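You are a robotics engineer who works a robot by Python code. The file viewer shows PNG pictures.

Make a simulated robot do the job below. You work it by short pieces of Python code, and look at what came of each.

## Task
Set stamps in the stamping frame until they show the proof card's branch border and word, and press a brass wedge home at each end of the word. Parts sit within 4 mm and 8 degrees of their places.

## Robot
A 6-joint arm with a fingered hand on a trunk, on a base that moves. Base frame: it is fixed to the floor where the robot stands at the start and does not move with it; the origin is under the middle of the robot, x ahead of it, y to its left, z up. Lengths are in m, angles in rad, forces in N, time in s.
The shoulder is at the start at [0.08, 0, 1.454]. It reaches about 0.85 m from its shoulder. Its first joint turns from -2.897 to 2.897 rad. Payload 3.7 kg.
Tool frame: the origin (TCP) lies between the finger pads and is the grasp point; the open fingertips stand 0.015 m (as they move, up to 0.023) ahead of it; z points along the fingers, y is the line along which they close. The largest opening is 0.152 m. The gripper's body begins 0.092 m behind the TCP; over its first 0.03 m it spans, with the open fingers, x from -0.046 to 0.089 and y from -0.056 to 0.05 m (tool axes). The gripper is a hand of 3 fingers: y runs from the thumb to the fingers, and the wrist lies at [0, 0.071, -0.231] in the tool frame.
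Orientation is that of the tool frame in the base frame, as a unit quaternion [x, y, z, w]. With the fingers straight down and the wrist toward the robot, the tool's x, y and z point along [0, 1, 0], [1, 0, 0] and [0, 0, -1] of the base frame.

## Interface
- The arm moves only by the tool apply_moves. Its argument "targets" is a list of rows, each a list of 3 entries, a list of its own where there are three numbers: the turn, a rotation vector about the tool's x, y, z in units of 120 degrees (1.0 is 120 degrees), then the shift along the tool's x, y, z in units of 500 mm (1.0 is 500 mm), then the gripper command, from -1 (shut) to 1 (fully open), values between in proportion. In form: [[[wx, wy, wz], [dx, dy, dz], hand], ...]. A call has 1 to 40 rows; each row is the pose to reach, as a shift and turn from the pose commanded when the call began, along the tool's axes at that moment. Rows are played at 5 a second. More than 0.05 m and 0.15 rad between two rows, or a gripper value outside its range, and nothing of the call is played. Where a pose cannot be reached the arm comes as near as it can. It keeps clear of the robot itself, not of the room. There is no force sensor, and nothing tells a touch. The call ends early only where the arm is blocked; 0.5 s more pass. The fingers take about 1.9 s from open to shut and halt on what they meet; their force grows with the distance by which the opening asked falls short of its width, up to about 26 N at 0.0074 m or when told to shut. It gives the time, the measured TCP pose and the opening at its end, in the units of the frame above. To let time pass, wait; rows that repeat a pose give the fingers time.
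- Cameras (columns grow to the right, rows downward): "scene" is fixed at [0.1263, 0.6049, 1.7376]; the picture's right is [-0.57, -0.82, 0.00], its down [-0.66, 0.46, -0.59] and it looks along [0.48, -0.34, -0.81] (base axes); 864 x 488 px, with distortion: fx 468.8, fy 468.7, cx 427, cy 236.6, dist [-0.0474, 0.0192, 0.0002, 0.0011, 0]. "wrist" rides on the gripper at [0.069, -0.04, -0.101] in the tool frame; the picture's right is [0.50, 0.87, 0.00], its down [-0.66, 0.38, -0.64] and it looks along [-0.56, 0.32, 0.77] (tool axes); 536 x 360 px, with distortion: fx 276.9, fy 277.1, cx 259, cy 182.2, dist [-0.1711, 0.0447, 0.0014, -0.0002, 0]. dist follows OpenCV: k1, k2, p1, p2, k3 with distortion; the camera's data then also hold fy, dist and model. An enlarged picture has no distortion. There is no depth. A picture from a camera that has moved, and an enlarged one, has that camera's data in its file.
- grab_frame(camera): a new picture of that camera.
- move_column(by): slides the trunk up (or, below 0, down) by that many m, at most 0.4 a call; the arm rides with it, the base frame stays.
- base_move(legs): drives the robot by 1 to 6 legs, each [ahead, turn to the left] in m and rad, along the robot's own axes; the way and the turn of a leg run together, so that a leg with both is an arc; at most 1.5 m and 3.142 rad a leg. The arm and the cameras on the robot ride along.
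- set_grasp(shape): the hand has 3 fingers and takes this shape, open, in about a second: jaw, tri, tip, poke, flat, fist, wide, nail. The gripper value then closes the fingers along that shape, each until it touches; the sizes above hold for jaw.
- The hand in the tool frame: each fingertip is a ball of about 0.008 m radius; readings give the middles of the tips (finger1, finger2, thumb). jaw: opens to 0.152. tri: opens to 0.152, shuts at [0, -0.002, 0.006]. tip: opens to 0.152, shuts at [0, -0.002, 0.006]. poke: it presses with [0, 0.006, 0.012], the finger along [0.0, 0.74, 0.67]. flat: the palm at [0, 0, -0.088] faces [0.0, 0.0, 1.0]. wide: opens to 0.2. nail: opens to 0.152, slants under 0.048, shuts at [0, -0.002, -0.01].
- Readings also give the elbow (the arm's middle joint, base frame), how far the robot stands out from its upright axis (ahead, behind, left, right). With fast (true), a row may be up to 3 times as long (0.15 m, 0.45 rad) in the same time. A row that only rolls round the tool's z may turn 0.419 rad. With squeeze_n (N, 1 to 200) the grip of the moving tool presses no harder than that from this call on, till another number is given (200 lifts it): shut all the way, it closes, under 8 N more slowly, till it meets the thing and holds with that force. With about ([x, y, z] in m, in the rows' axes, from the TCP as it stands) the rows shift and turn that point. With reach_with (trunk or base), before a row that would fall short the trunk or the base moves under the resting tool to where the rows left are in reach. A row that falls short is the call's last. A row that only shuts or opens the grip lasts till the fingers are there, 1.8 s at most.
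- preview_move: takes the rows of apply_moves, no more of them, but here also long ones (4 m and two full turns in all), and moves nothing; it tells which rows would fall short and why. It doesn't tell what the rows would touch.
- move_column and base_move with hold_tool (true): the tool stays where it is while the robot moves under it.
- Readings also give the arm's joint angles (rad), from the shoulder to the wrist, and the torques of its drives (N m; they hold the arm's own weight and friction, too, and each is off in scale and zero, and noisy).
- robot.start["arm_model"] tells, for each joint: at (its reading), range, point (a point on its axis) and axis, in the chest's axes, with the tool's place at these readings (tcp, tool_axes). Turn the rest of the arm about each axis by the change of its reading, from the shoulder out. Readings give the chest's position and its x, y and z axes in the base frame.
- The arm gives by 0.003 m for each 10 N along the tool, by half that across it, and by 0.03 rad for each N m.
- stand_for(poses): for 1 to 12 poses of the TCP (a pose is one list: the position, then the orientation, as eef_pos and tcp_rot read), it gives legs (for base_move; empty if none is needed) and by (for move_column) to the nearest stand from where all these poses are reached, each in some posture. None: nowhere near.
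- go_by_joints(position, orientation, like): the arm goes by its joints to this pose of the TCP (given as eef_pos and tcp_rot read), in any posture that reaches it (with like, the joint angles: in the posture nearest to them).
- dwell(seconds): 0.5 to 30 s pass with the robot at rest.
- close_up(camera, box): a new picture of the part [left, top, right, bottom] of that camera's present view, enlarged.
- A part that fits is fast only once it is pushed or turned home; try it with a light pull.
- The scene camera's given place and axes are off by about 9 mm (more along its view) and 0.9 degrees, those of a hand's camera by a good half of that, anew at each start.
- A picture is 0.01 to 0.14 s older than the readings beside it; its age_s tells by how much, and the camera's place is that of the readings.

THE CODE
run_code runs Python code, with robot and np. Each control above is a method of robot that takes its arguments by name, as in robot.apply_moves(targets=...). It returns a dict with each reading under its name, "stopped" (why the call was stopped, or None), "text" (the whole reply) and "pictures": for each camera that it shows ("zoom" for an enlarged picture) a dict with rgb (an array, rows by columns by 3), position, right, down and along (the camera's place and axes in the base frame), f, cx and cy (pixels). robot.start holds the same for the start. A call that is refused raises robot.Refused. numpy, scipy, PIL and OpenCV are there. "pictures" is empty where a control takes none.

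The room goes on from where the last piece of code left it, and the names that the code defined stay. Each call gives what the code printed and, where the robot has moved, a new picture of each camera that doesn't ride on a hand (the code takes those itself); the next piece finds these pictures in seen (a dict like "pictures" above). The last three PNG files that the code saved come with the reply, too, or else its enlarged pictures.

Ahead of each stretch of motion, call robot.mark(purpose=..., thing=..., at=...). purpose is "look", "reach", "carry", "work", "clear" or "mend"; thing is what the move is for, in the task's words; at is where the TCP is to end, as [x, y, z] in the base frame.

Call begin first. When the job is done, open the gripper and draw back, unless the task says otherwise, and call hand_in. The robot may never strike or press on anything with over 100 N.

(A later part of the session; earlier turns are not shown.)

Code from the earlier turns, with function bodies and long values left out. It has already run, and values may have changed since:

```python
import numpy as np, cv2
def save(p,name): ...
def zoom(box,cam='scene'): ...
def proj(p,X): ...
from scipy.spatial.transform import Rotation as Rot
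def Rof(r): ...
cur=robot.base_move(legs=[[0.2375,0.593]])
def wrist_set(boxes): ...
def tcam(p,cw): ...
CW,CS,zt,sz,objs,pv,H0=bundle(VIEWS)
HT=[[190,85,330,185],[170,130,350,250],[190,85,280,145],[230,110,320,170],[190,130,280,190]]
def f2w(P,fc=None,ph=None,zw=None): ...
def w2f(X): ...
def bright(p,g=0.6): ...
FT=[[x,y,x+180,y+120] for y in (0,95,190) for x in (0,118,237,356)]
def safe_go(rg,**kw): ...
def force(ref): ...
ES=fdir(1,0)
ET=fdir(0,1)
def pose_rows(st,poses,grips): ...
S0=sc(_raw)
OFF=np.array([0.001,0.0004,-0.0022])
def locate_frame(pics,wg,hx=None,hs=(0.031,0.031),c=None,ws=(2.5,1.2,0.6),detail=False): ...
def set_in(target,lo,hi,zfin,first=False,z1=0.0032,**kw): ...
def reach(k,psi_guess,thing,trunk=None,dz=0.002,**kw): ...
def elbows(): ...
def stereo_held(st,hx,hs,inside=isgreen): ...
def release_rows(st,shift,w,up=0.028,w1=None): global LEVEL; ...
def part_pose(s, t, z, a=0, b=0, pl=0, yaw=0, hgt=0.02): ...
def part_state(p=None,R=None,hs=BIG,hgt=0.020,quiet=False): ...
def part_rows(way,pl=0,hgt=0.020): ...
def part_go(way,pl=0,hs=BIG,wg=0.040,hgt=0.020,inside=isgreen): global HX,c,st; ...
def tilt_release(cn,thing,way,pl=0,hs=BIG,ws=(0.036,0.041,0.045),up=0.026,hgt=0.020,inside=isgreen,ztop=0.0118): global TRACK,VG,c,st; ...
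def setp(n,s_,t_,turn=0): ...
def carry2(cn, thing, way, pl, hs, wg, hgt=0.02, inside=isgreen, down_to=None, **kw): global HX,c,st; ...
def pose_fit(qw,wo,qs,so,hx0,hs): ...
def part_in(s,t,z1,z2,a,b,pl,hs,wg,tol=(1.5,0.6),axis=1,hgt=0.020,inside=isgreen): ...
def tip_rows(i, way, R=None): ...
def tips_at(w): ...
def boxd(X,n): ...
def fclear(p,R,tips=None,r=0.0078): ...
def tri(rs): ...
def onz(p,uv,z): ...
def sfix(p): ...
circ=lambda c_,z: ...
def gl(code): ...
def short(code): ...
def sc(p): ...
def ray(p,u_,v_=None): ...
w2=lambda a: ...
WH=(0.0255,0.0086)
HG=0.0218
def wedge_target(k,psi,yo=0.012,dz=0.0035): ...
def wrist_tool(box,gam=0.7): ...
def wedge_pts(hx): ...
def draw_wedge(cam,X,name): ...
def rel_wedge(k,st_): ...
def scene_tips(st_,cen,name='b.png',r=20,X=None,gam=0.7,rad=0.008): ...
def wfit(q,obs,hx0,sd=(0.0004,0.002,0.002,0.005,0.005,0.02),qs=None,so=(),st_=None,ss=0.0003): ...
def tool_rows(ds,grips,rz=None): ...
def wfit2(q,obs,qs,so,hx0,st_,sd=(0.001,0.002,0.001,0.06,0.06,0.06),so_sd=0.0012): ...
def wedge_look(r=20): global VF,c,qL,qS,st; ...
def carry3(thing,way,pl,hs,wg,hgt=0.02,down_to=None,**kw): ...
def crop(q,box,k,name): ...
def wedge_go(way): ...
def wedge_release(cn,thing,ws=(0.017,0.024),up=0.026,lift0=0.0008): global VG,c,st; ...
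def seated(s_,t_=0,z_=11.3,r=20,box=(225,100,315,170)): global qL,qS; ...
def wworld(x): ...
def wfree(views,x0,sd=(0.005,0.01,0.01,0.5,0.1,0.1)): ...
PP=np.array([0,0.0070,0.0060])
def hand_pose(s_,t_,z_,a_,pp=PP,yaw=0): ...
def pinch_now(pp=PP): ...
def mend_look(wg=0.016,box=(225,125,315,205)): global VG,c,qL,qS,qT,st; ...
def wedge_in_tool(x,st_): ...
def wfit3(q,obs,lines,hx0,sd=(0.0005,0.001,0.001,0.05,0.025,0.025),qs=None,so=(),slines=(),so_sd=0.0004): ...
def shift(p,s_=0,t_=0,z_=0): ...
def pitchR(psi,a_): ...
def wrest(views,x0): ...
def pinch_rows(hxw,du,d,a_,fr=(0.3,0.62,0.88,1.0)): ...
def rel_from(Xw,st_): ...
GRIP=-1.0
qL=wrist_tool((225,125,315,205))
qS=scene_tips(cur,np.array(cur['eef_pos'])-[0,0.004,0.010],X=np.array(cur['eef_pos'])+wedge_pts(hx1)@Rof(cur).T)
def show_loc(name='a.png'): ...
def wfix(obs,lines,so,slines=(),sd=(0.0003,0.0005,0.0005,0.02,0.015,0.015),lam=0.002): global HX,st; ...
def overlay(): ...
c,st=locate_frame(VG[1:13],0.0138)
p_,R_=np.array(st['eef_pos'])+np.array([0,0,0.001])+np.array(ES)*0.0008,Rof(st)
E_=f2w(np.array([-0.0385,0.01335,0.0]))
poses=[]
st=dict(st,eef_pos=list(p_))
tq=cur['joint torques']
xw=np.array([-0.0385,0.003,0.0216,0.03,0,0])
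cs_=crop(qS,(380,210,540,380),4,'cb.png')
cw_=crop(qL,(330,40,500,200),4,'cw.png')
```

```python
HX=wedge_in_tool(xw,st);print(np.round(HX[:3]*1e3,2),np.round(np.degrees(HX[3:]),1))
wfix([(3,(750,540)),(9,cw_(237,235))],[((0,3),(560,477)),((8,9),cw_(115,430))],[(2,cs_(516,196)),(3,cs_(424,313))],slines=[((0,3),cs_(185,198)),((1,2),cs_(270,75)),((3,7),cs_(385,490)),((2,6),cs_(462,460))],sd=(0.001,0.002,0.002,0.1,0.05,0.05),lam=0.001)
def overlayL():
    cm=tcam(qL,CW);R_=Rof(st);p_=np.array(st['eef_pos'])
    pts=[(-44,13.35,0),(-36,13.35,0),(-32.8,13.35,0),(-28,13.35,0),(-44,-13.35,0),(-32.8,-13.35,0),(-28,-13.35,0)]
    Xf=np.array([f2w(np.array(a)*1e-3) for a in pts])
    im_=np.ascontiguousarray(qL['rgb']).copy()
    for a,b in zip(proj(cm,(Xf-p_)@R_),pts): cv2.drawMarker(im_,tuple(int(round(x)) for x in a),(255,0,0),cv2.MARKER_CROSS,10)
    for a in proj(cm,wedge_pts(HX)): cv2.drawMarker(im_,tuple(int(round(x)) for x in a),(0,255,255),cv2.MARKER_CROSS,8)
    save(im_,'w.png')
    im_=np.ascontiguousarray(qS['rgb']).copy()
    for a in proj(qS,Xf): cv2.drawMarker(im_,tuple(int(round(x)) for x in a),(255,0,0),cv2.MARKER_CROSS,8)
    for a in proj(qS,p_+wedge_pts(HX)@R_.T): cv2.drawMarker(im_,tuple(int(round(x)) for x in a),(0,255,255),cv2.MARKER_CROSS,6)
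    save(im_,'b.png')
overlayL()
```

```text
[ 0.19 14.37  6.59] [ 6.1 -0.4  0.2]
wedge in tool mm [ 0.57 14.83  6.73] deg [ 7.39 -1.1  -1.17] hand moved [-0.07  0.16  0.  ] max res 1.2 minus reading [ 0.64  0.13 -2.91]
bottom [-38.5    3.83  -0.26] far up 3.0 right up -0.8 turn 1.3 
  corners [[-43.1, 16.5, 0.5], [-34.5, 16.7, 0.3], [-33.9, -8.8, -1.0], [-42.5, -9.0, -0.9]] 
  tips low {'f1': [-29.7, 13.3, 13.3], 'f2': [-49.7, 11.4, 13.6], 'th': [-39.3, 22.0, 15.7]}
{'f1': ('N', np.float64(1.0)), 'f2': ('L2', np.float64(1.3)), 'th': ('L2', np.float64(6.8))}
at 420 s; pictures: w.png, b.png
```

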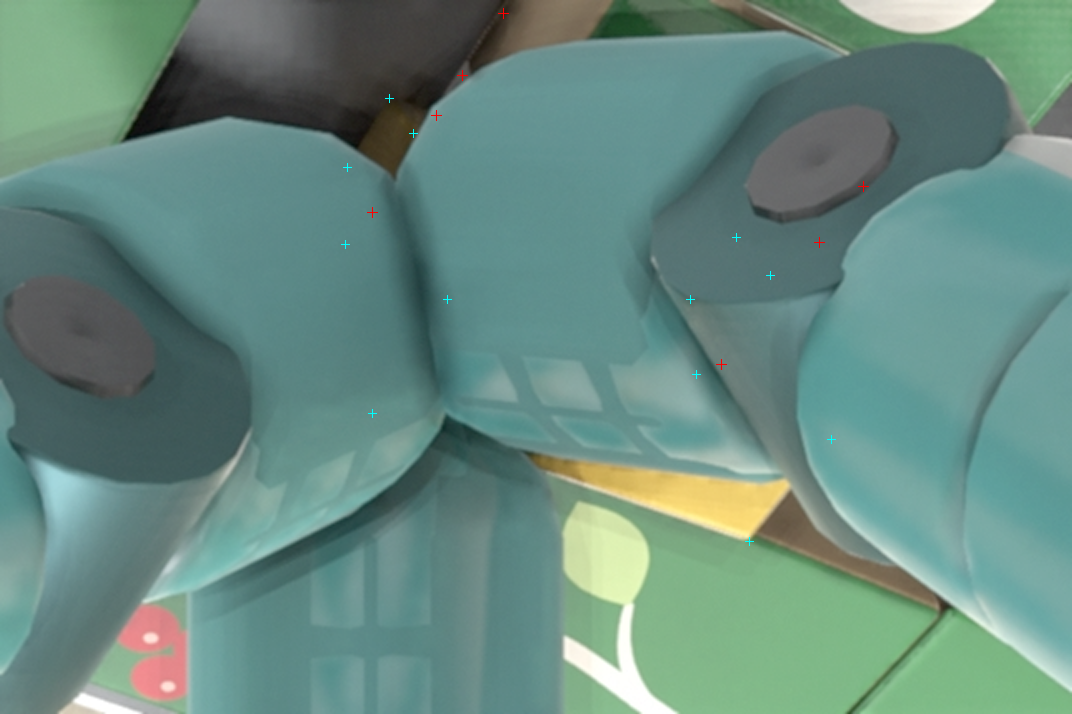

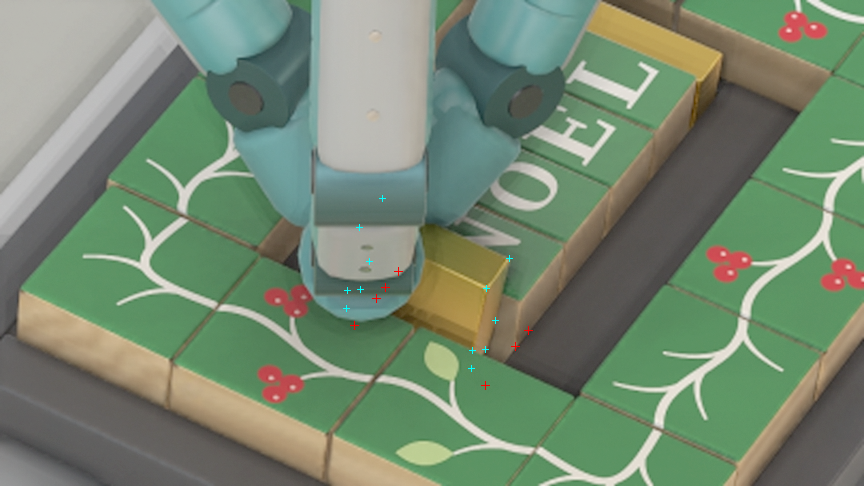

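```python
p_,R_=np.array(st['eef_pos']),Rof(st)
way=[(0,-0.8,0.9),(0,-2.8,1.0),(0,-4.5,0.6),(0,-4.5,-0.8),(0,-4.3,-1.7)]
tq=cur['joint torques'];safe_go((pose_rows(st,[(shift(p_,*w),R_) for w in way],[-1]*len(way)),-1))
def lookL(box=(225,125,315,205),r=20):
    global c,st,VF,qL,qS,cs_,cw_
    VF=wrist_set(FT+HT);c,st=locate_frame(VF[1:13],0.006,HX,WH,ws=(3,1.5,0.7))
    qL=wrist_tool(box)
    Xw=np.array(st['eef_pos'])+wedge_pts(HX)@Rof(st).T
    uu,vv=proj(S0,Xw.mean(0)[None])[0];qS=sc(bright(zoom([uu-r,vv-r*0.62,uu+r,vv+r*0.62]),0.62))
    part_state(hs=WH,hgt=HG);print(fclear(np.array(st['eef_pos']),Rof(st)));overlayL();cs_=crop(qS,(400,170,560,340),4,'cb.png')
lookL();force(tq)
```

```text
t 421.4 stopped None pos [0.7755, -0.0195, 0.8538] psi 21.52 w 0.0046 chest [0.2223, 0.0686, 1.3649] base [0.2234, 0.0668, 0.588]
  tips [[0.0085, 0.005, 0.0057], [-0.0098, 0.0049, 0.0061], [0.0006, -0.0046, 0.0039]] q [0.92, 0.508, 0.0, 1.21, 0.415, -1.241, 2.386]
edges oT:48(-1.0) | T1:33(0.3) B2:24(0.8) L1:2(4.0) T2:38(1.8) T3:9(1.5) B3:43(0.5) N:6(0.4) BR:8(2.5) R1:17(2.5) BL:15(1.8) O:37(0.8) E:26(1.5) R2:5(1.3) TL:6(1.1) L:39(1.1)
seen tool [ 0.7762 -0.0205  0.8507] psi 21.84 z axis [-0.0673 -0.0315 -0.9972] | minus reading [ 0.68 -1.05 -3.06] sd [1.28 0.91 0.84 0.14 0.18 0.08]
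bottom [-38.21  -0.38   0.46] far up 3.1 right up -0.9 turn 1.4 
  corners [[-42.8, 12.2, 1.2], [-34.2, 12.5, 1.1], [-33.6, -13.0, -0.3], [-42.2, -13.2, -0.2]] 
  tips low {'f1': [-30.0, 8.3, 15.1], 'f2': [-48.3, 8.3, 14.6], 'th': [-37.9, 18.0, 16.1]}
{'f1': ('N', np.float64(3.0)), 'f2': ('L2', np.float64(2.5)), 'th': ('N', np.float64(6.2))}
force about [-1. -1. -1.]
at 421 s; pictures: scene, w.png, b.png, cb.png
```

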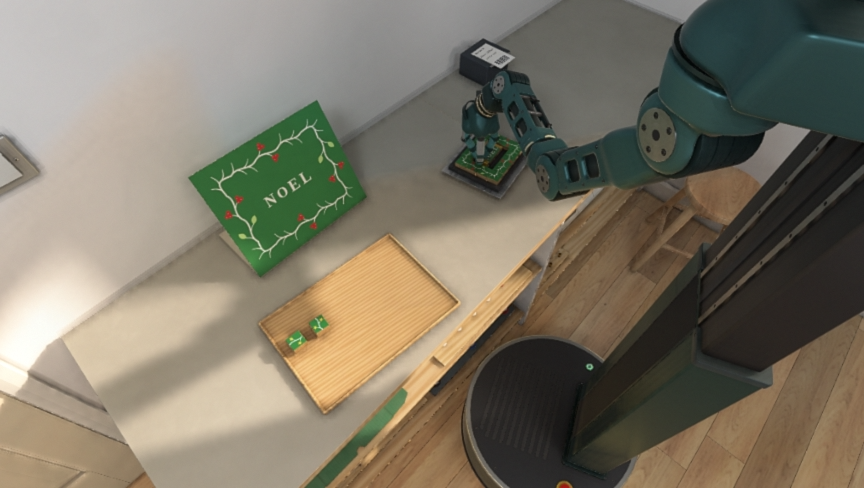

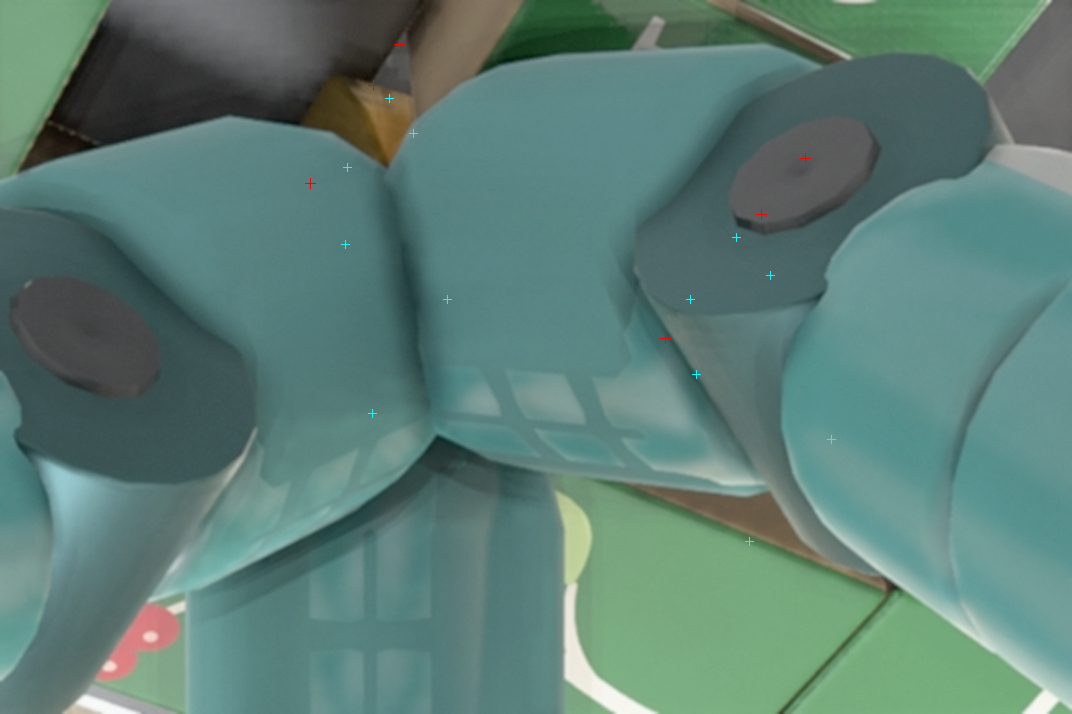

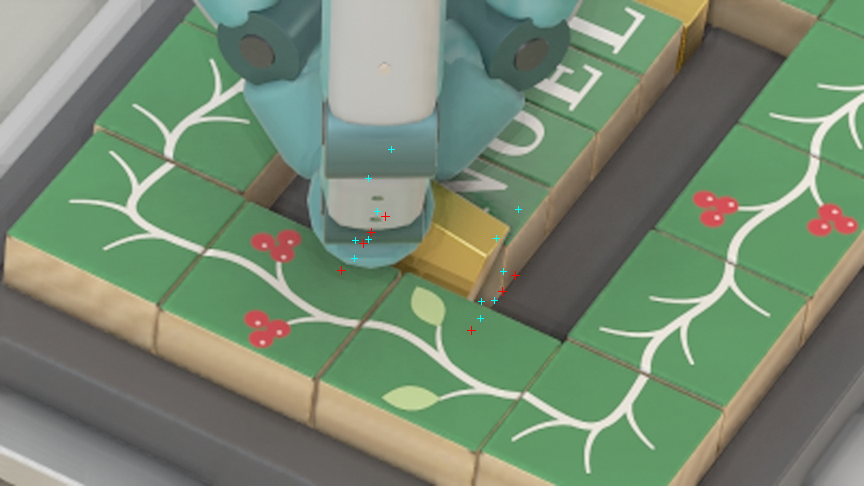

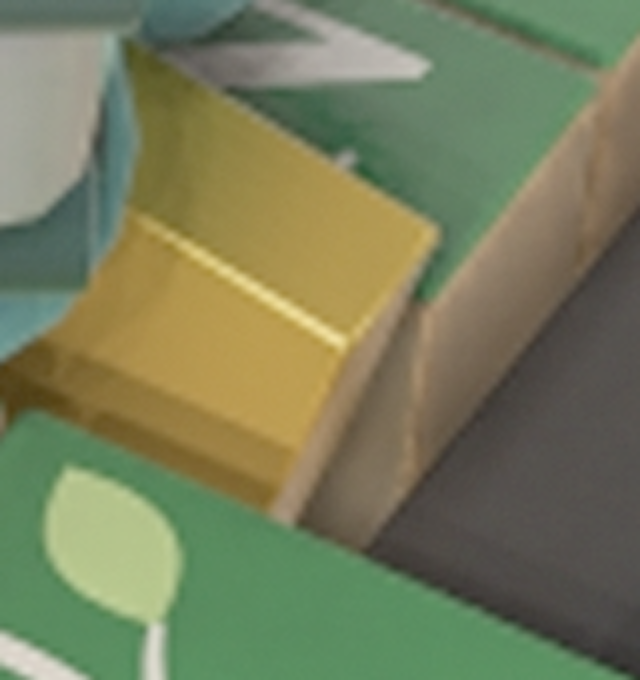

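```python
cw_=crop(qL,(280,30,440,190),4,'cw.png')
wfix([(9,(332,76))],[((8,9),(303,120)),((1,5),(385,160))],[(2,cs_(440,232)),(3,cs_(347,347))],slines=[((0,3),cs_(135,212)),((1,2),cs_(150,58)),((3,7),cs_(300,450)),((2,6),cs_(350,425))],sd=(0.001,0.003,0.004,0.3,0.05,0.05),lam=0.001)
overlayL()
```

```text
wedge in tool mm [ 0.33 13.73  9.29] deg [15.34 -2.47 -0.52] hand moved [-0.1  -0.19 -0.2 ] max res 0.7 minus reading [ 0.47 -1.03 -3.25]
bottom [-39.07   3.33  -1.99] far up 11.1 right up -2.4 turn 0.7 
  corners [[-43.5, 15.8, 0.6], [-34.9, 15.9, 0.3], [-34.7, -9.1, -4.6], [-43.3, -9.2, -4.3]] 
  tips low {'f1': [-30.1, 8.2, 14.9], 'f2': [-48.4, 8.2, 14.4], 'th': [-38.0, 17.8, 15.9]}
{'f1': ('N', np.float64(2.6)), 'f2': ('L2', np.float64(2.1)), 'th': ('N', np.float64(5.8))}
at 421 s; pictures: cw.png, w.png, b.png
```

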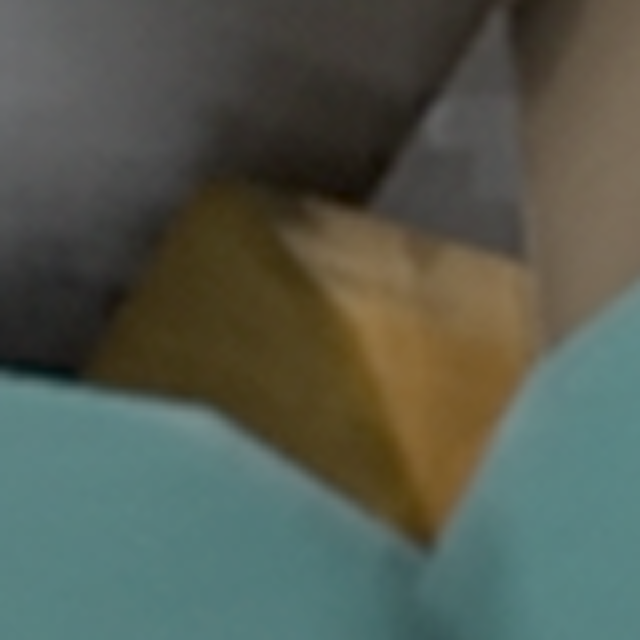

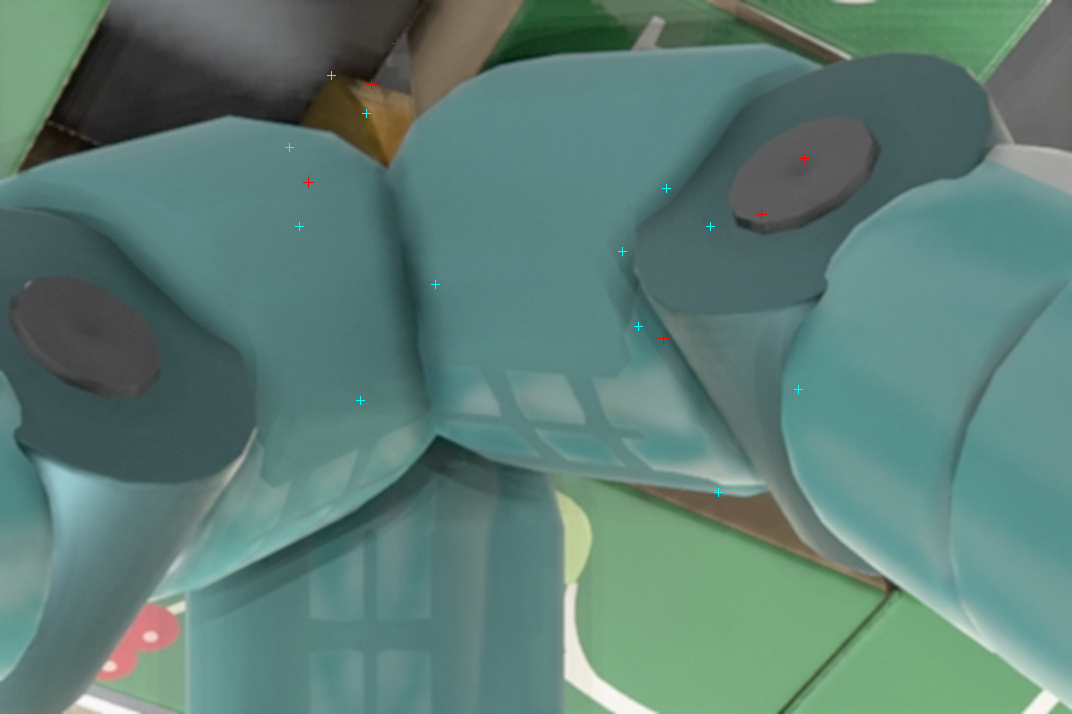

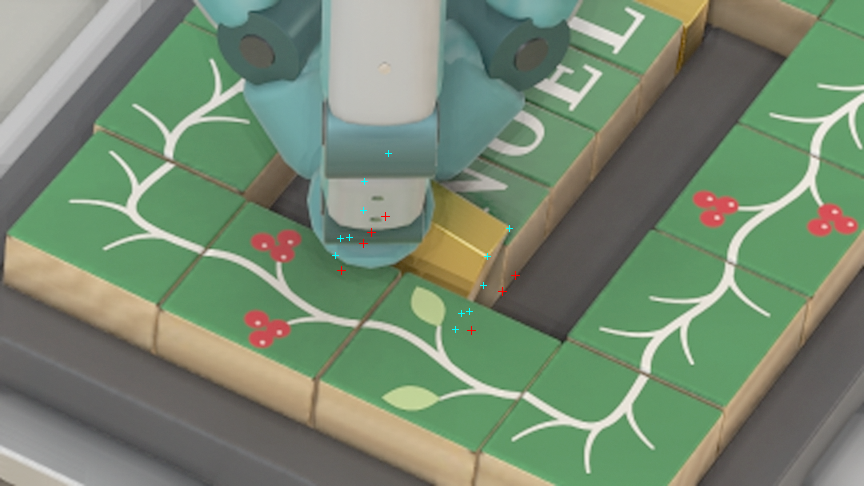

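```python
CC=np.array([0,0.005,0.006]);print(pinch_now(CC))
c0=pinch_now(CC);a0=np.degrees(np.arctan2(Rof(st)[:,2]@ET,-Rof(st)[2,2]));print(a0)
R0_=Rof(st);poses=[]
for ds_,dt_,dz_,da_ in [(0,1.5,0.2,1),(0,3.3,0.4,2.3),(0.1,5.0,0.3,3.5),(0.2,6.1,0,4.3),(0.2,6.2,-1.0,4.4),(0.2,6.2,-2.0,4.4),(0.2,6.2,-2.8,4.4)]:
    Rn=Rot.from_rotvec(np.array(ES)*np.radians(da_)).as_matrix()@R0_;poses.append((f2w((c0+[ds_,dt_,dz_])*1e-3)-Rn@CC,Rn))
tq=cur['joint torques'];safe_go((pose_rows(st,poses,[-1]*len(poses)),-1),squeeze_n=3)
xw=np.array([-0.0388,0.0045,0.0226,-0.07,0,0])
VF=wrist_set(FT+HT);c,st=locate_frame(VF[1:13],0.006);HX=wedge_in_tool(xw,st)
lookL();force(tq);print(pinch_now(CC))
```

```text
[-38.57   8.1   22.02]
-4.251852512949428
t 422.9 stopped None pos [0.782, -0.018, 0.8539] psi 21.35 w 0.0044 chest [0.2229, 0.0668, 1.3647] base [0.2234, 0.0668, 0.588]
  tips [[0.0085, 0.005, 0.0057], [-0.0098, 0.0049, 0.0061], [0.0003, -0.0057, 0.0047]] q [0.934, 0.478, 0.0, 1.243, 0.475, -1.192, 2.36]
edges sT:2(0.0) | T1:3(0.2) L1:6(0.1) T2:2(5.7) B3:9(1.4) BR:3(3.9) R1:9(0.2) BL:8(0.3) E:2(3.4) R2:2(0.7) L:29(1.7)
seen tool [ 0.7866 -0.0168  0.8521] psi 21.29 z axis [ 0.0104 -0.0012 -0.9999] | minus reading [ 4.61  1.2  -1.76] sd [1.67 1.71 1.34 0.28 0.26 0.14]
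edges sT:2(0.0) | T1:3(0.1) L1:6(0.1) T2:2(5.4) B3:9(1.4) BR:5(4.3) R1:9(0.4) BL:8(0.5) E:3(3.6) R2:11(3.9) L:29(1.9)
seen tool [ 0.7865 -0.0168  0.8521] psi 21.33 z axis [ 0.0098 -0.0013 -1.    ] | minus reading [ 4.53  1.22 -1.84] sd [1.67 1.71 1.34 0.28 0.26 0.14]
bottom [-38.84   2.89   0.79] far up -4.0 right up -0.0 turn 0.0 
  corners [[-43.1, 15.6, -0.1], [-34.5, 15.6, -0.1], [-34.5, -9.8, 1.7], [-43.1, -9.8, 1.7]] 
  tips low {'f1': [-29.7, 19.7, 15.9], 'f2': [-48.0, 19.9, 15.5], 'th': [-37.9, 30.5, 17.0]}
{'f1': ('N', np.float64(5.8)), 'f2': ('L2', np.float64(3.4)), 'th': ('T1', np.float64(5.1))}
force about [ 2. -1. -7.]
[-38.21  19.78  23.11]
at 423 s; pictures: scene, w.png, b.png, cb.png
```

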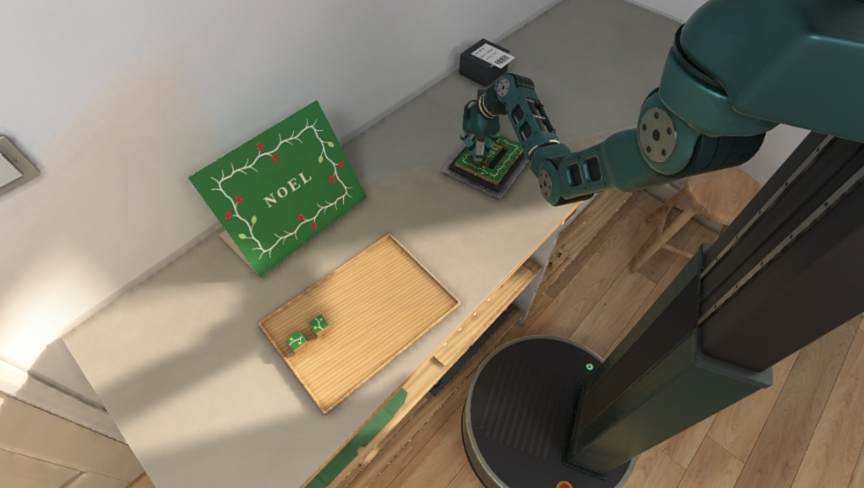

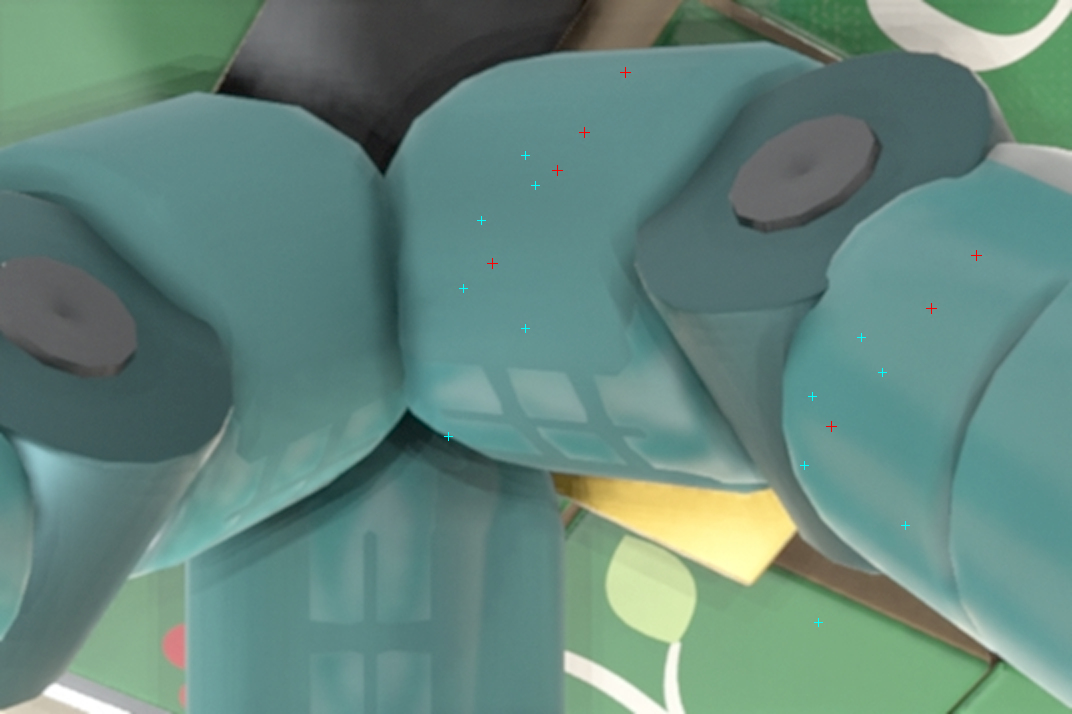

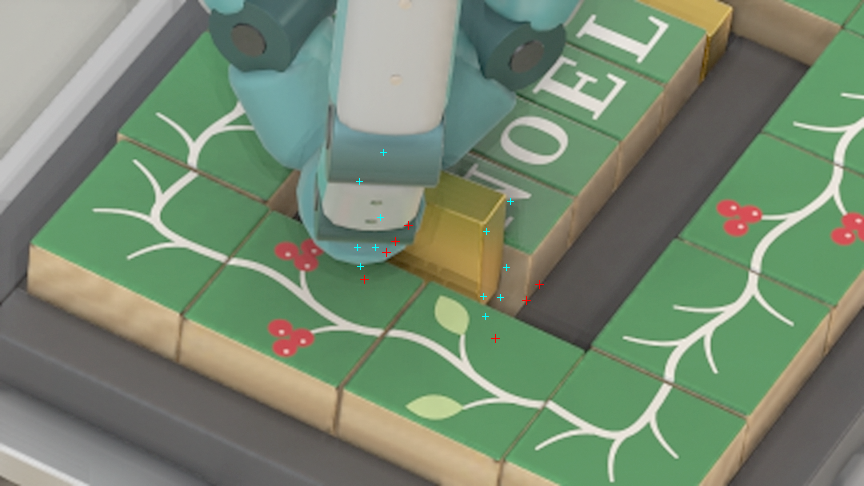

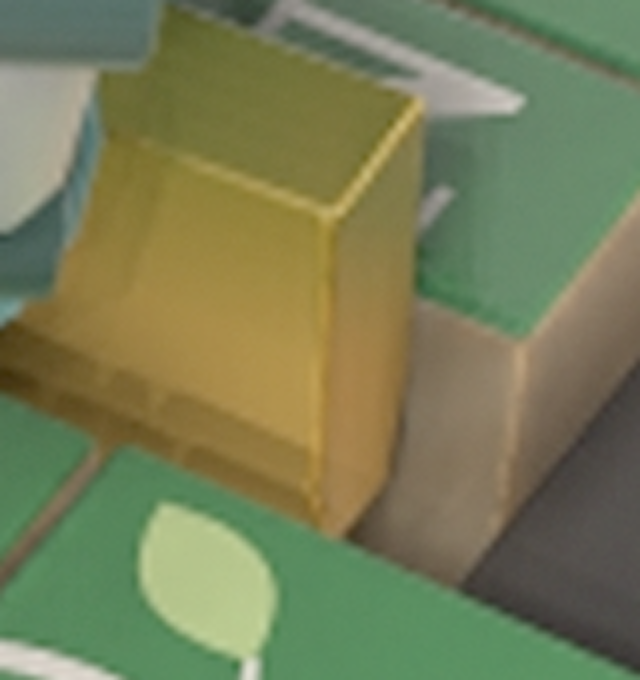

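```python
print(OFF,CW)
Rc_=np.stack([VF[1]['right'],VF[1]['down'],VF[1]['along']],1)
HX=np.array([0.0003,0.0145,0.0062,np.radians(-7),0,0])
for off in [(0.5,-0.5,-3.0),(0.0,0.0,-2.5),(1.2,-0.5,-3.5)]:
    c0_=np.r_[CW[:3],CW[3:6]+Rc_.T@(np.array(off)*1e-3)]
    c_,st_=locate_frame(VF[1:13],0.006,HX,WH,c=c0_,ws=(3,2,1.2,0.7))
```

```text
[ 0.001   0.0004 -0.0022] [0.0038 0.0006 0.0006 0.0031 0.0024 0.0005]
edges oT:49(-1.1) sRf:2(-1.8) | T1:32(0.3) B2:13(0.8) L1:5(2.8) T2:27(2.6) T3:9(1.0) B3:43(0.8) N:2(1.3) BR:9(1.1) R1:17(2.2) BL:10(2.9) O:30(1.0) E:36(1.3) R2:8(1.7) TL:5(1.9) L:45(1.2)
seen tool [ 0.7822 -0.0183  0.851 ] psi 21.41 z axis [ 0.0053 -0.0039 -1.    ] | minus reading [ 0.23 -0.28 -2.92] sd [1.54 1.01 0.97 0.16 0.22 0.1 ]
edges oT:49(-1.1) sRf:2(-1.7) | T1:32(0.3) B2:14(0.8) L1:5(2.7) T2:27(2.6) T3:9(1.0) B3:42(0.7) N:2(1.3) BR:8(1.1) R1:16(2.4) BL:10(2.7) O:30(1.0) E:36(1.3) R2:8(1.5) TL:5(1.9) L:44(1.1)
seen tool [ 0.7822 -0.0183  0.851 ] psi 21.41 z axis [ 0.0052 -0.0038 -1.    ] | minus reading [ 0.23 -0.26 -2.92] sd [1.52 1.01 0.96 0.16 0.22 0.1 ]
edges oT:49(-1.1) sRf:2(-1.8) | T1:32(0.3) B2:14(0.8) L1:5(2.8) T2:27(2.6) T3:9(1.0) B3:42(0.7) N:2(1.4) BR:8(1.1) R1:17(2.3) BL:10(2.9) O:30(1.0) E:36(1.3) R2:8(1.6) TL:5(1.9) L:45(1.2)
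seen tool [ 0.7822 -0.0183  0.851 ] psi 21.41 z axis [ 0.0054 -0.0039 -1.    ] | minus reading [ 0.23 -0.27 -2.94] sd [1.54 1.01 0.96 0.16 0.22 0.1 ]
at 423 s; pictures: none, as the robot has not moved
```

```python
c,st=c_,st_
wfix([(3,(751,586))],[((0,3),(560,494)),((2,3),(797,528))],[(2,cs_(422,98)),(3,cs_(327,214)),(10,cs_(385,492))],slines=[((0,3),cs_(130,143)),((1,2),cs_(175,8)),((3,7),cs_(315,455)),((2,6),cs_(410,330))],sd=(0.001,0.003,0.003,0.3,0.05,0.05),lam=0.001)
overlayL();print(pinch_now(CC))
```

```text
wedge in tool mm [ 0.36 14.49  5.48] deg [-5.06 -1.7  -1.14] hand moved [-0.08  0.16  0.  ] max res 0.6 minus reading [ 0.35 -0.14 -2.93]
bottom [-38.67   4.02   0.81] far up -4.9 right up -1.3 turn 0.9 
  corners [[-43.2, 16.7, -0.2], [-34.6, 16.8, -0.4], [-34.1, -8.6, 1.8], [-42.7, -8.7, 2.0]] 
  tips low {'f1': [-30.0, 15.3, 14.9], 'f2': [-48.3, 15.5, 14.4], 'th': [-38.1, 26.1, 15.9]}
{'f1': ('N', np.float64(2.9)), 'f2': ('L2', np.float64(2.1)), 'th': ('T1', np.float64(5.2))}
[-38.47  15.36  22.03]
at 423 s; pictures: w.png, b.png
```

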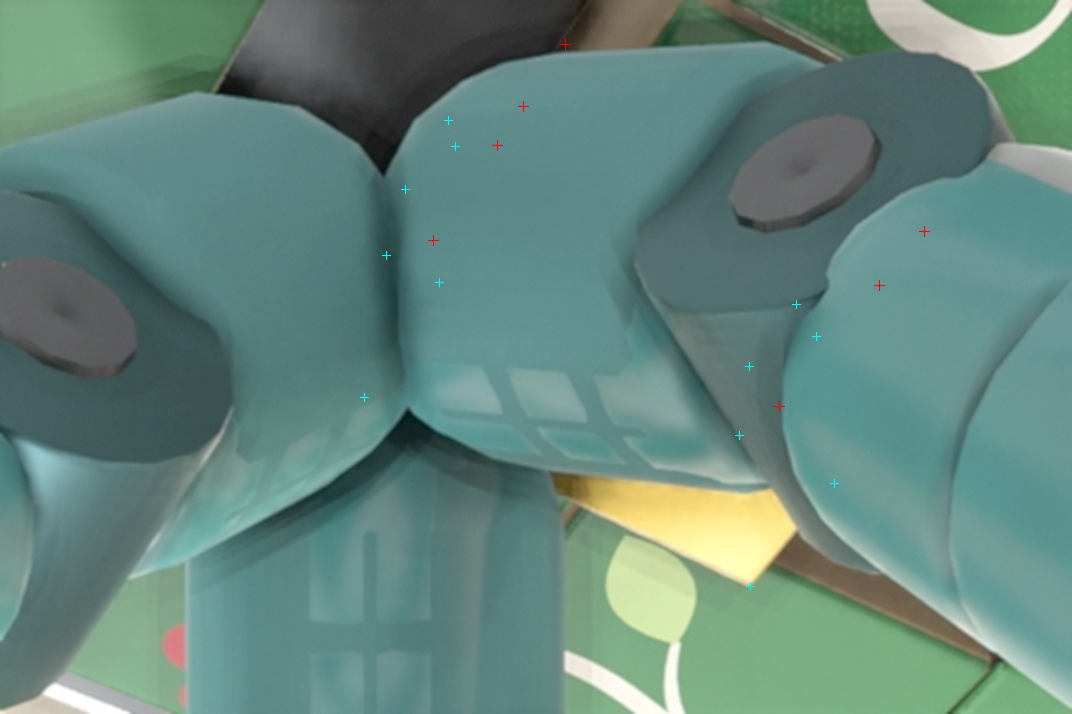

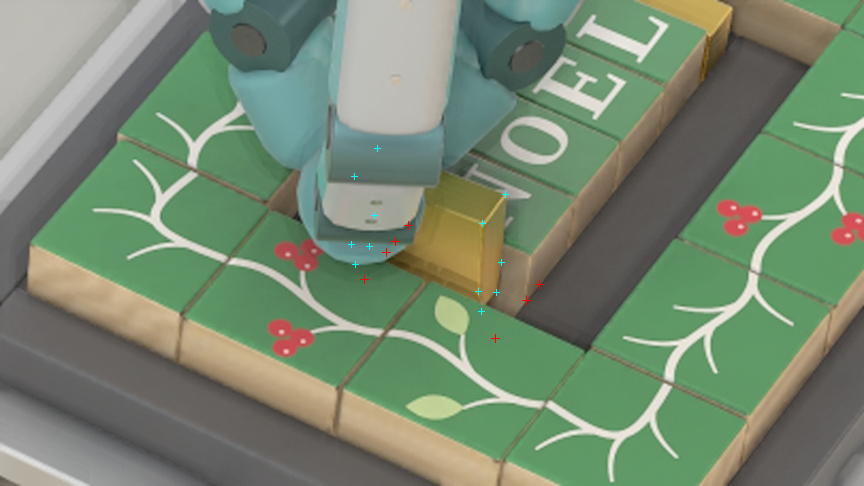

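```python
def relocate(off=(0.4,-0.3,-3.0),wg=0.006):
    global c,st,VF
    VF=wrist_set(FT+HT);Rc_=np.stack([VF[1]['right'],VF[1]['down'],VF[1]['along']],1)
    c,st=locate_frame(VF[1:13],wg,HX,WH,c=np.r_[CW[:3],CW[3:6]+Rc_.T@(np.array(off)*1e-3)],ws=(3,2,1.2,0.7))
def lookL(box=(225,125,315,205),r=20,wg=0.006):
    global qL,qS,cs_,cw_
    relocate(wg=wg);qL=wrist_tool(box)
    Xw=np.array(st['eef_pos'])+wedge_pts(HX)@Rof(st).T
    uu,vv=proj(S0,Xw.mean(0)[None])[0];qS=sc(bright(zoom([uu-r,vv-r*0.62,uu+r,vv+r*0.62]),0.62))
    part_state(hs=WH,hgt=HG);print(fclear(np.array(st['eef_pos']),Rof(st)),pinch_now(CC));overlayL();cs_=crop(qS,(400,170,560,340),4,'cb.png')
p_,R_=np.array(st['eef_pos']),Rof(st)
way=[(0,0,4.5),(0,0,9.0),(0,-2.0,10.3),(0,-5.2,10.0),(0,-6.0,6.5),(0,-6.0,3.0)]
tq=cur['joint torques'];safe_go((pose_rows(st,[(shift(p_,*w),R_) for w in way],[-1]*len(way)),-1),squeeze_n=5)
lookL();force(tq)
```

```text
t 424.5 stopped None pos [0.7753, -0.0208, 0.8503] psi 21.35 w 0.0044 chest [0.2252, 0.0675, 1.3656] base [0.2234, 0.0668, 0.588]
  tips [[0.0085, 0.005, 0.0057], [-0.0098, 0.0049, 0.0061], [-0.0006, -0.0056, 0.0037]] q [0.942, 0.459, 0.0, 1.269, 0.478, -1.204, 2.356]
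edges oT:53(-1.0) sRf:1(-3.0) | T1:36(0.9) B2:19(1.0) L1:1(3.1) T2:28(2.8) T3:9(0.6) B3:39(0.9) N:4(0.3) BR:8(0.3) R1:15(2.1) BL:13(3.5) O:35(1.0) E:31(1.3) R2:4(2.0) TL:6(0.8) L:42(1.4)
seen tool [ 0.7764 -0.0196  0.8483] psi 21.42 z axis [ 0.0025 -0.0024 -1.    ] | minus reading [ 1.08  1.2  -2.02] sd [1.36 0.91 0.85 0.14 0.19 0.08]
bottom [-39.57  -2.12  -1.84] far up -5.0 right up -1.5 turn 0.9 
  corners [[-44.1, 10.5, -2.8], [-35.5, 10.6, -3.1], [-35.0, -14.8, -0.9], [-43.6, -14.9, -0.6]] 
  tips low {'f1': [-30.8, 9.2, 12.2], 'f2': [-49.1, 9.4, 11.7], 'th': [-39.9, 19.9, 14.2]}
{'f1': ('N', np.float64(0.1)), 'f2': ('L2', np.float64(-0.4)), 'th': ('L2', np.float64(5.5))} [-39.33   9.26  19.36]
force about [-2.  2.  9.]
at 425 s; pictures: scene, w.png, b.png, cb.png
```

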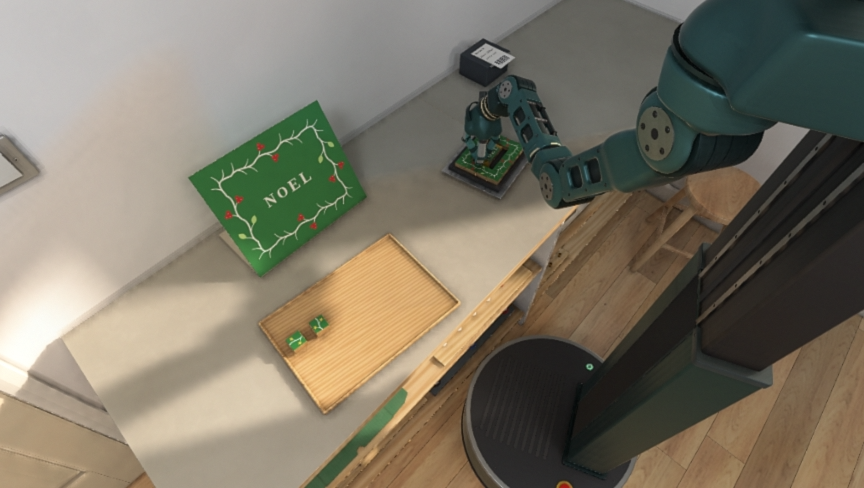

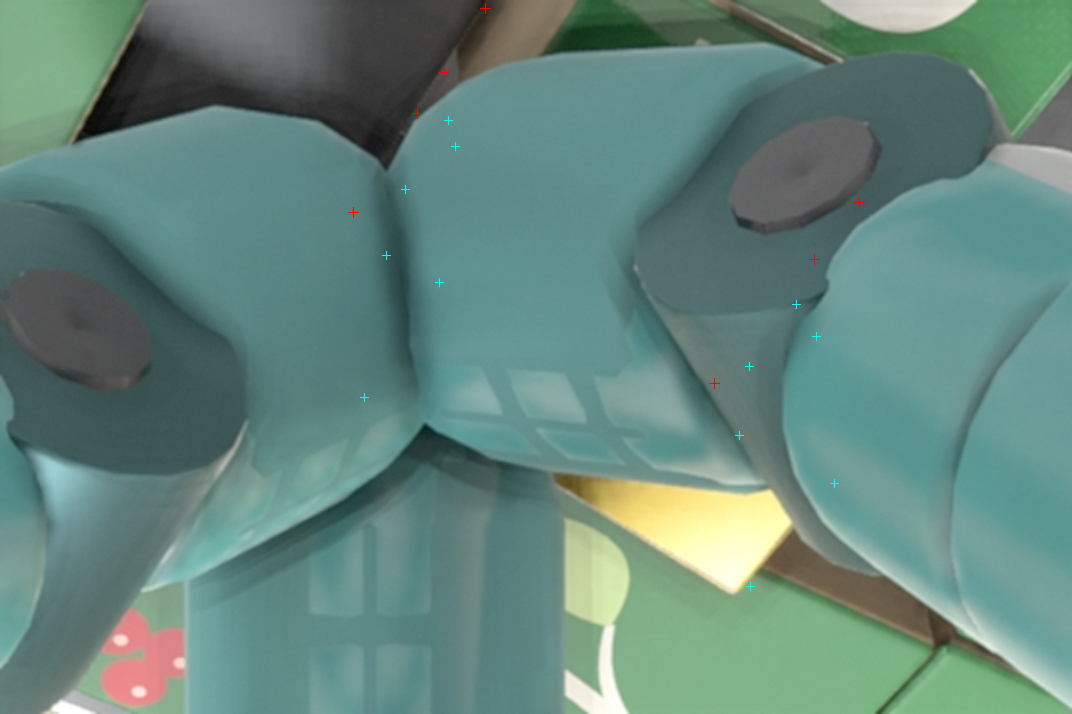

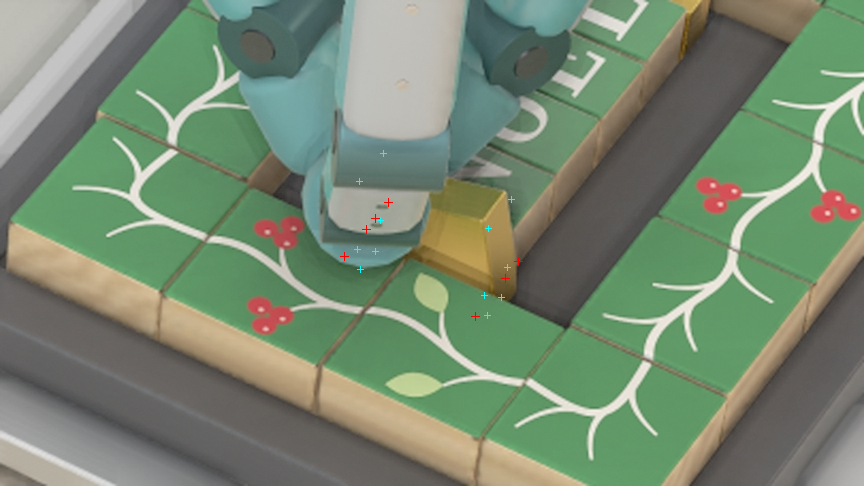

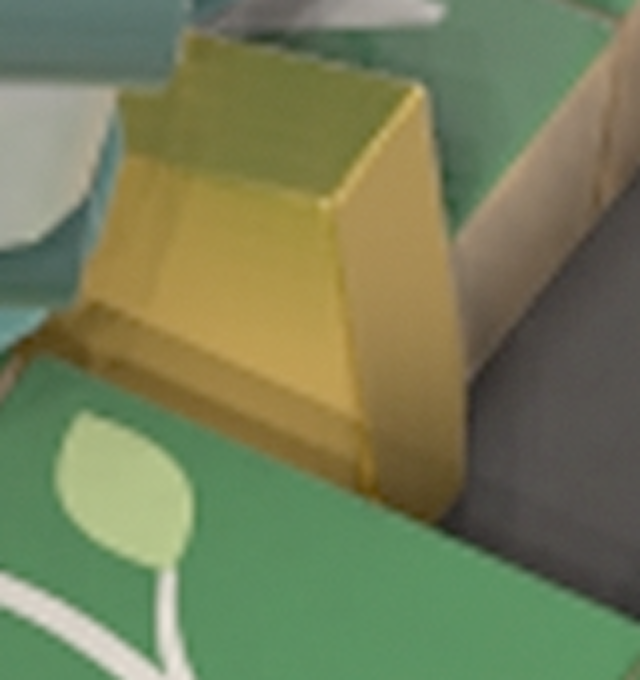

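```python
wfix([(3,(733,595))],[((0,3),(560,486)),((2,3),(793,527))],[(2,cs_(424,83)),(3,cs_(330,206)),(10,cs_(463,495))],slines=[((0,3),cs_(130,157)),((1,2),cs_(200,33)),((3,7),cs_(362,425)),((2,6),cs_(462,330))],sd=(0.001,0.003,0.003,0.3,0.05,0.05),lam=0.001)
overlayL();print(pinch_now(CC))
```

```text
wedge in tool mm [ 0.41 13.7   6.15] deg [-14.57  -0.26  -0.21] hand moved [-0.02  0.03  0.  ] max res 0.7 minus reading [ 1.1   1.23 -2.02]
bottom [-39.    -4.86  -1.91] far up -14.5 right up -0.1 turn -0.0 
  corners [[-43.3, 7.5, -5.1], [-34.7, 7.5, -5.1], [-34.7, -17.2, 1.3], [-43.3, -17.2, 1.3]] 
  tips low {'f1': [-30.8, 9.3, 12.2], 'f2': [-49.1, 9.4, 11.7], 'th': [-39.9, 19.9, 14.2]}
{'f1': ('N', np.float64(-0.1)), 'f2': ('L2', np.float64(-0.6)), 'th': ('L2', np.float64(5.3))}
[-39.34   9.29  19.36]
at 425 s; pictures: w.png, b.png
```

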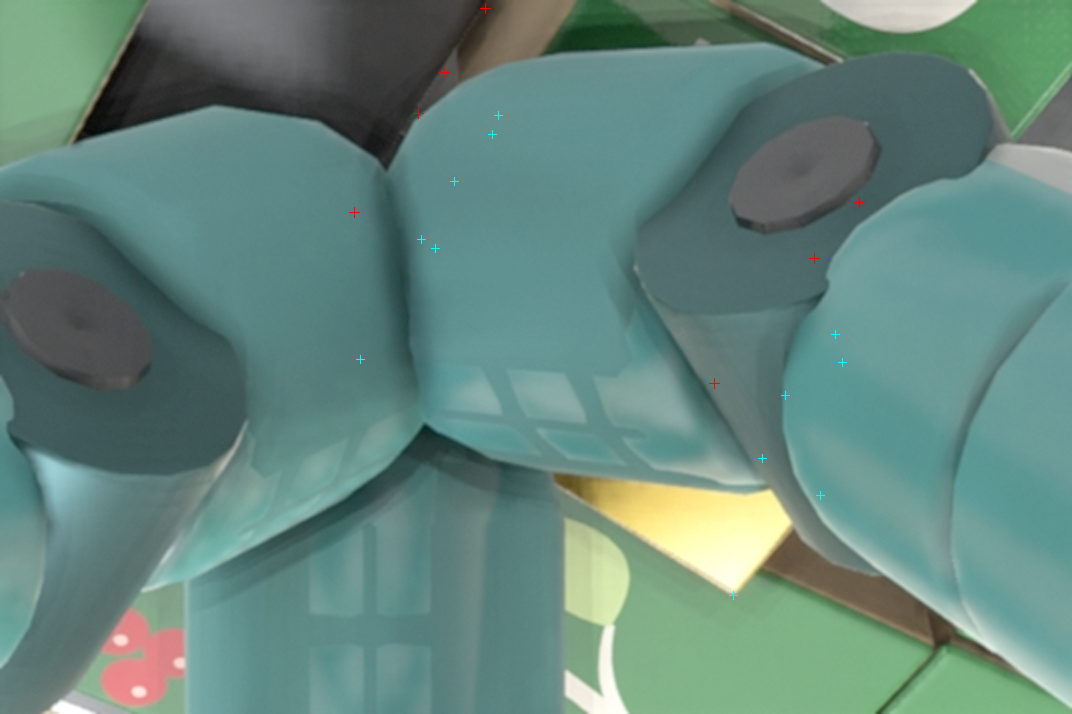

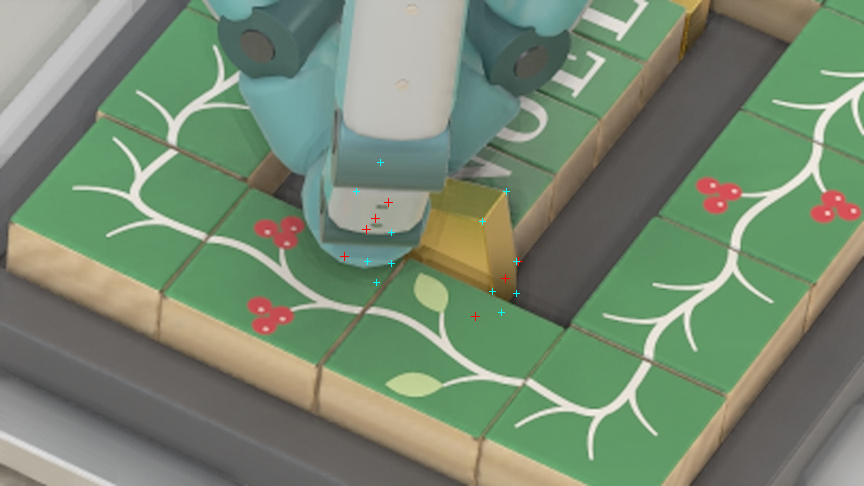

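```python
way=[(-38.9,-4.2,-0.6,-14.5,0),(-38.8,-2.0,-0.2,-13.3,0),(-38.7,0.2,-0.3,-11.5,0),(-38.7,1.2,-0.7,-9.5,0),(-38.7,1.4,-1.2,-8,0)]
for w in way[-2:]:
    p_,R_=part_pose(*w,hgt=HG);part_state(p_,R_,hs=WH,hgt=HG)
tq=cur['joint torques'];safe_go((part_rows(way,0,HG),GRIP))
lookL();force(tq)
```

```text
bottom [-38.7   1.2  -0.7] far up -9.5 right up -0.0 turn 0.0 
  corners [[-43.0, 13.8, -2.8], [-34.4, 13.8, -2.8], [-34.4, -11.4, 1.4], [-43.0, -11.4, 1.4]] 
  tips low {'f1': [-30.6, 13.4, 14.6], 'f2': [-48.9, 13.6, 14.1], 'th': [-39.7, 23.8, 17.4]}
bottom [-38.7   1.4  -1.2] far up -8.0 right up 0.0 turn 0.0 
  corners [[-43.0, 14.0, -3.0], [-34.4, 14.0, -3.0], [-34.4, -11.2, 0.6], [-43.0, -11.2, 0.6]] 
  tips low {'f1': [-30.6, 13.0, 14.4], 'f2': [-48.9, 13.2, 13.9], 'th': [-39.7, 23.3, 17.5]}
rows 5 maxD 0.530 qmin [ 0.94  0.4   1.26  0.48 -1.2   2.29] qmax [ 0.98  0.46  1.33  0.58 -1.15  2.35] maxdq 0.03
t 425.8 stopped None pos [0.7791, -0.0201, 0.8533] psi 21.33 w 0.0044 chest [0.225, 0.0674, 1.3656] base [0.2234, 0.0668, 0.588]
  tips [[0.0085, 0.005, 0.0057], [-0.0098, 0.0049, 0.0061], [-0.0006, -0.0056, 0.0037]] q [0.979, 0.405, 0.0, 1.332, 0.581, -1.154, 2.295]
edges oT:49(-1.6) oL:3(0.3) | T1:31(0.4) B2:12(0.8) L1:5(1.1) T2:26(2.6) T3:10(1.1) B3:39(0.3) N:2(0.2) BR:7(3.2) R1:16(2.9) BL:10(1.4) O:28(0.7) E:35(1.9) R2:8(0.8) TL:9(1.0) L:45(1.0)
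seen tool [ 0.7801 -0.0193  0.8513] psi 21.50 z axis [ 0.1053  0.0373 -0.9937] | minus reading [ 1.02  0.77 -1.99] sd [1.16 1.01 0.91 0.16 0.19 0.08]
bottom [-37.8    1.81  -0.82] far up -8.2 right up -0.0 turn 0.1 
  corners [[-42.1, 14.4, -2.6], [-33.5, 14.4, -2.6], [-33.5, -10.8, 1.0], [-42.1, -10.8, 1.0]] 
  tips low {'f1': [-29.7, 13.5, 14.7], 'f2': [-48.0, 13.7, 14.3], 'th': [-38.8, 23.8, 17.8]}
{'f1': ('N', np.float64(2.6)), 'f2': ('L2', np.float64(2.2)), 'th': ('T1', np.float64(8.3))} [-38.18  13.53  21.88]
force about [-1.  1.  2.]
at 426 s; pictures: scene, w.png, b.png, cb.png
```

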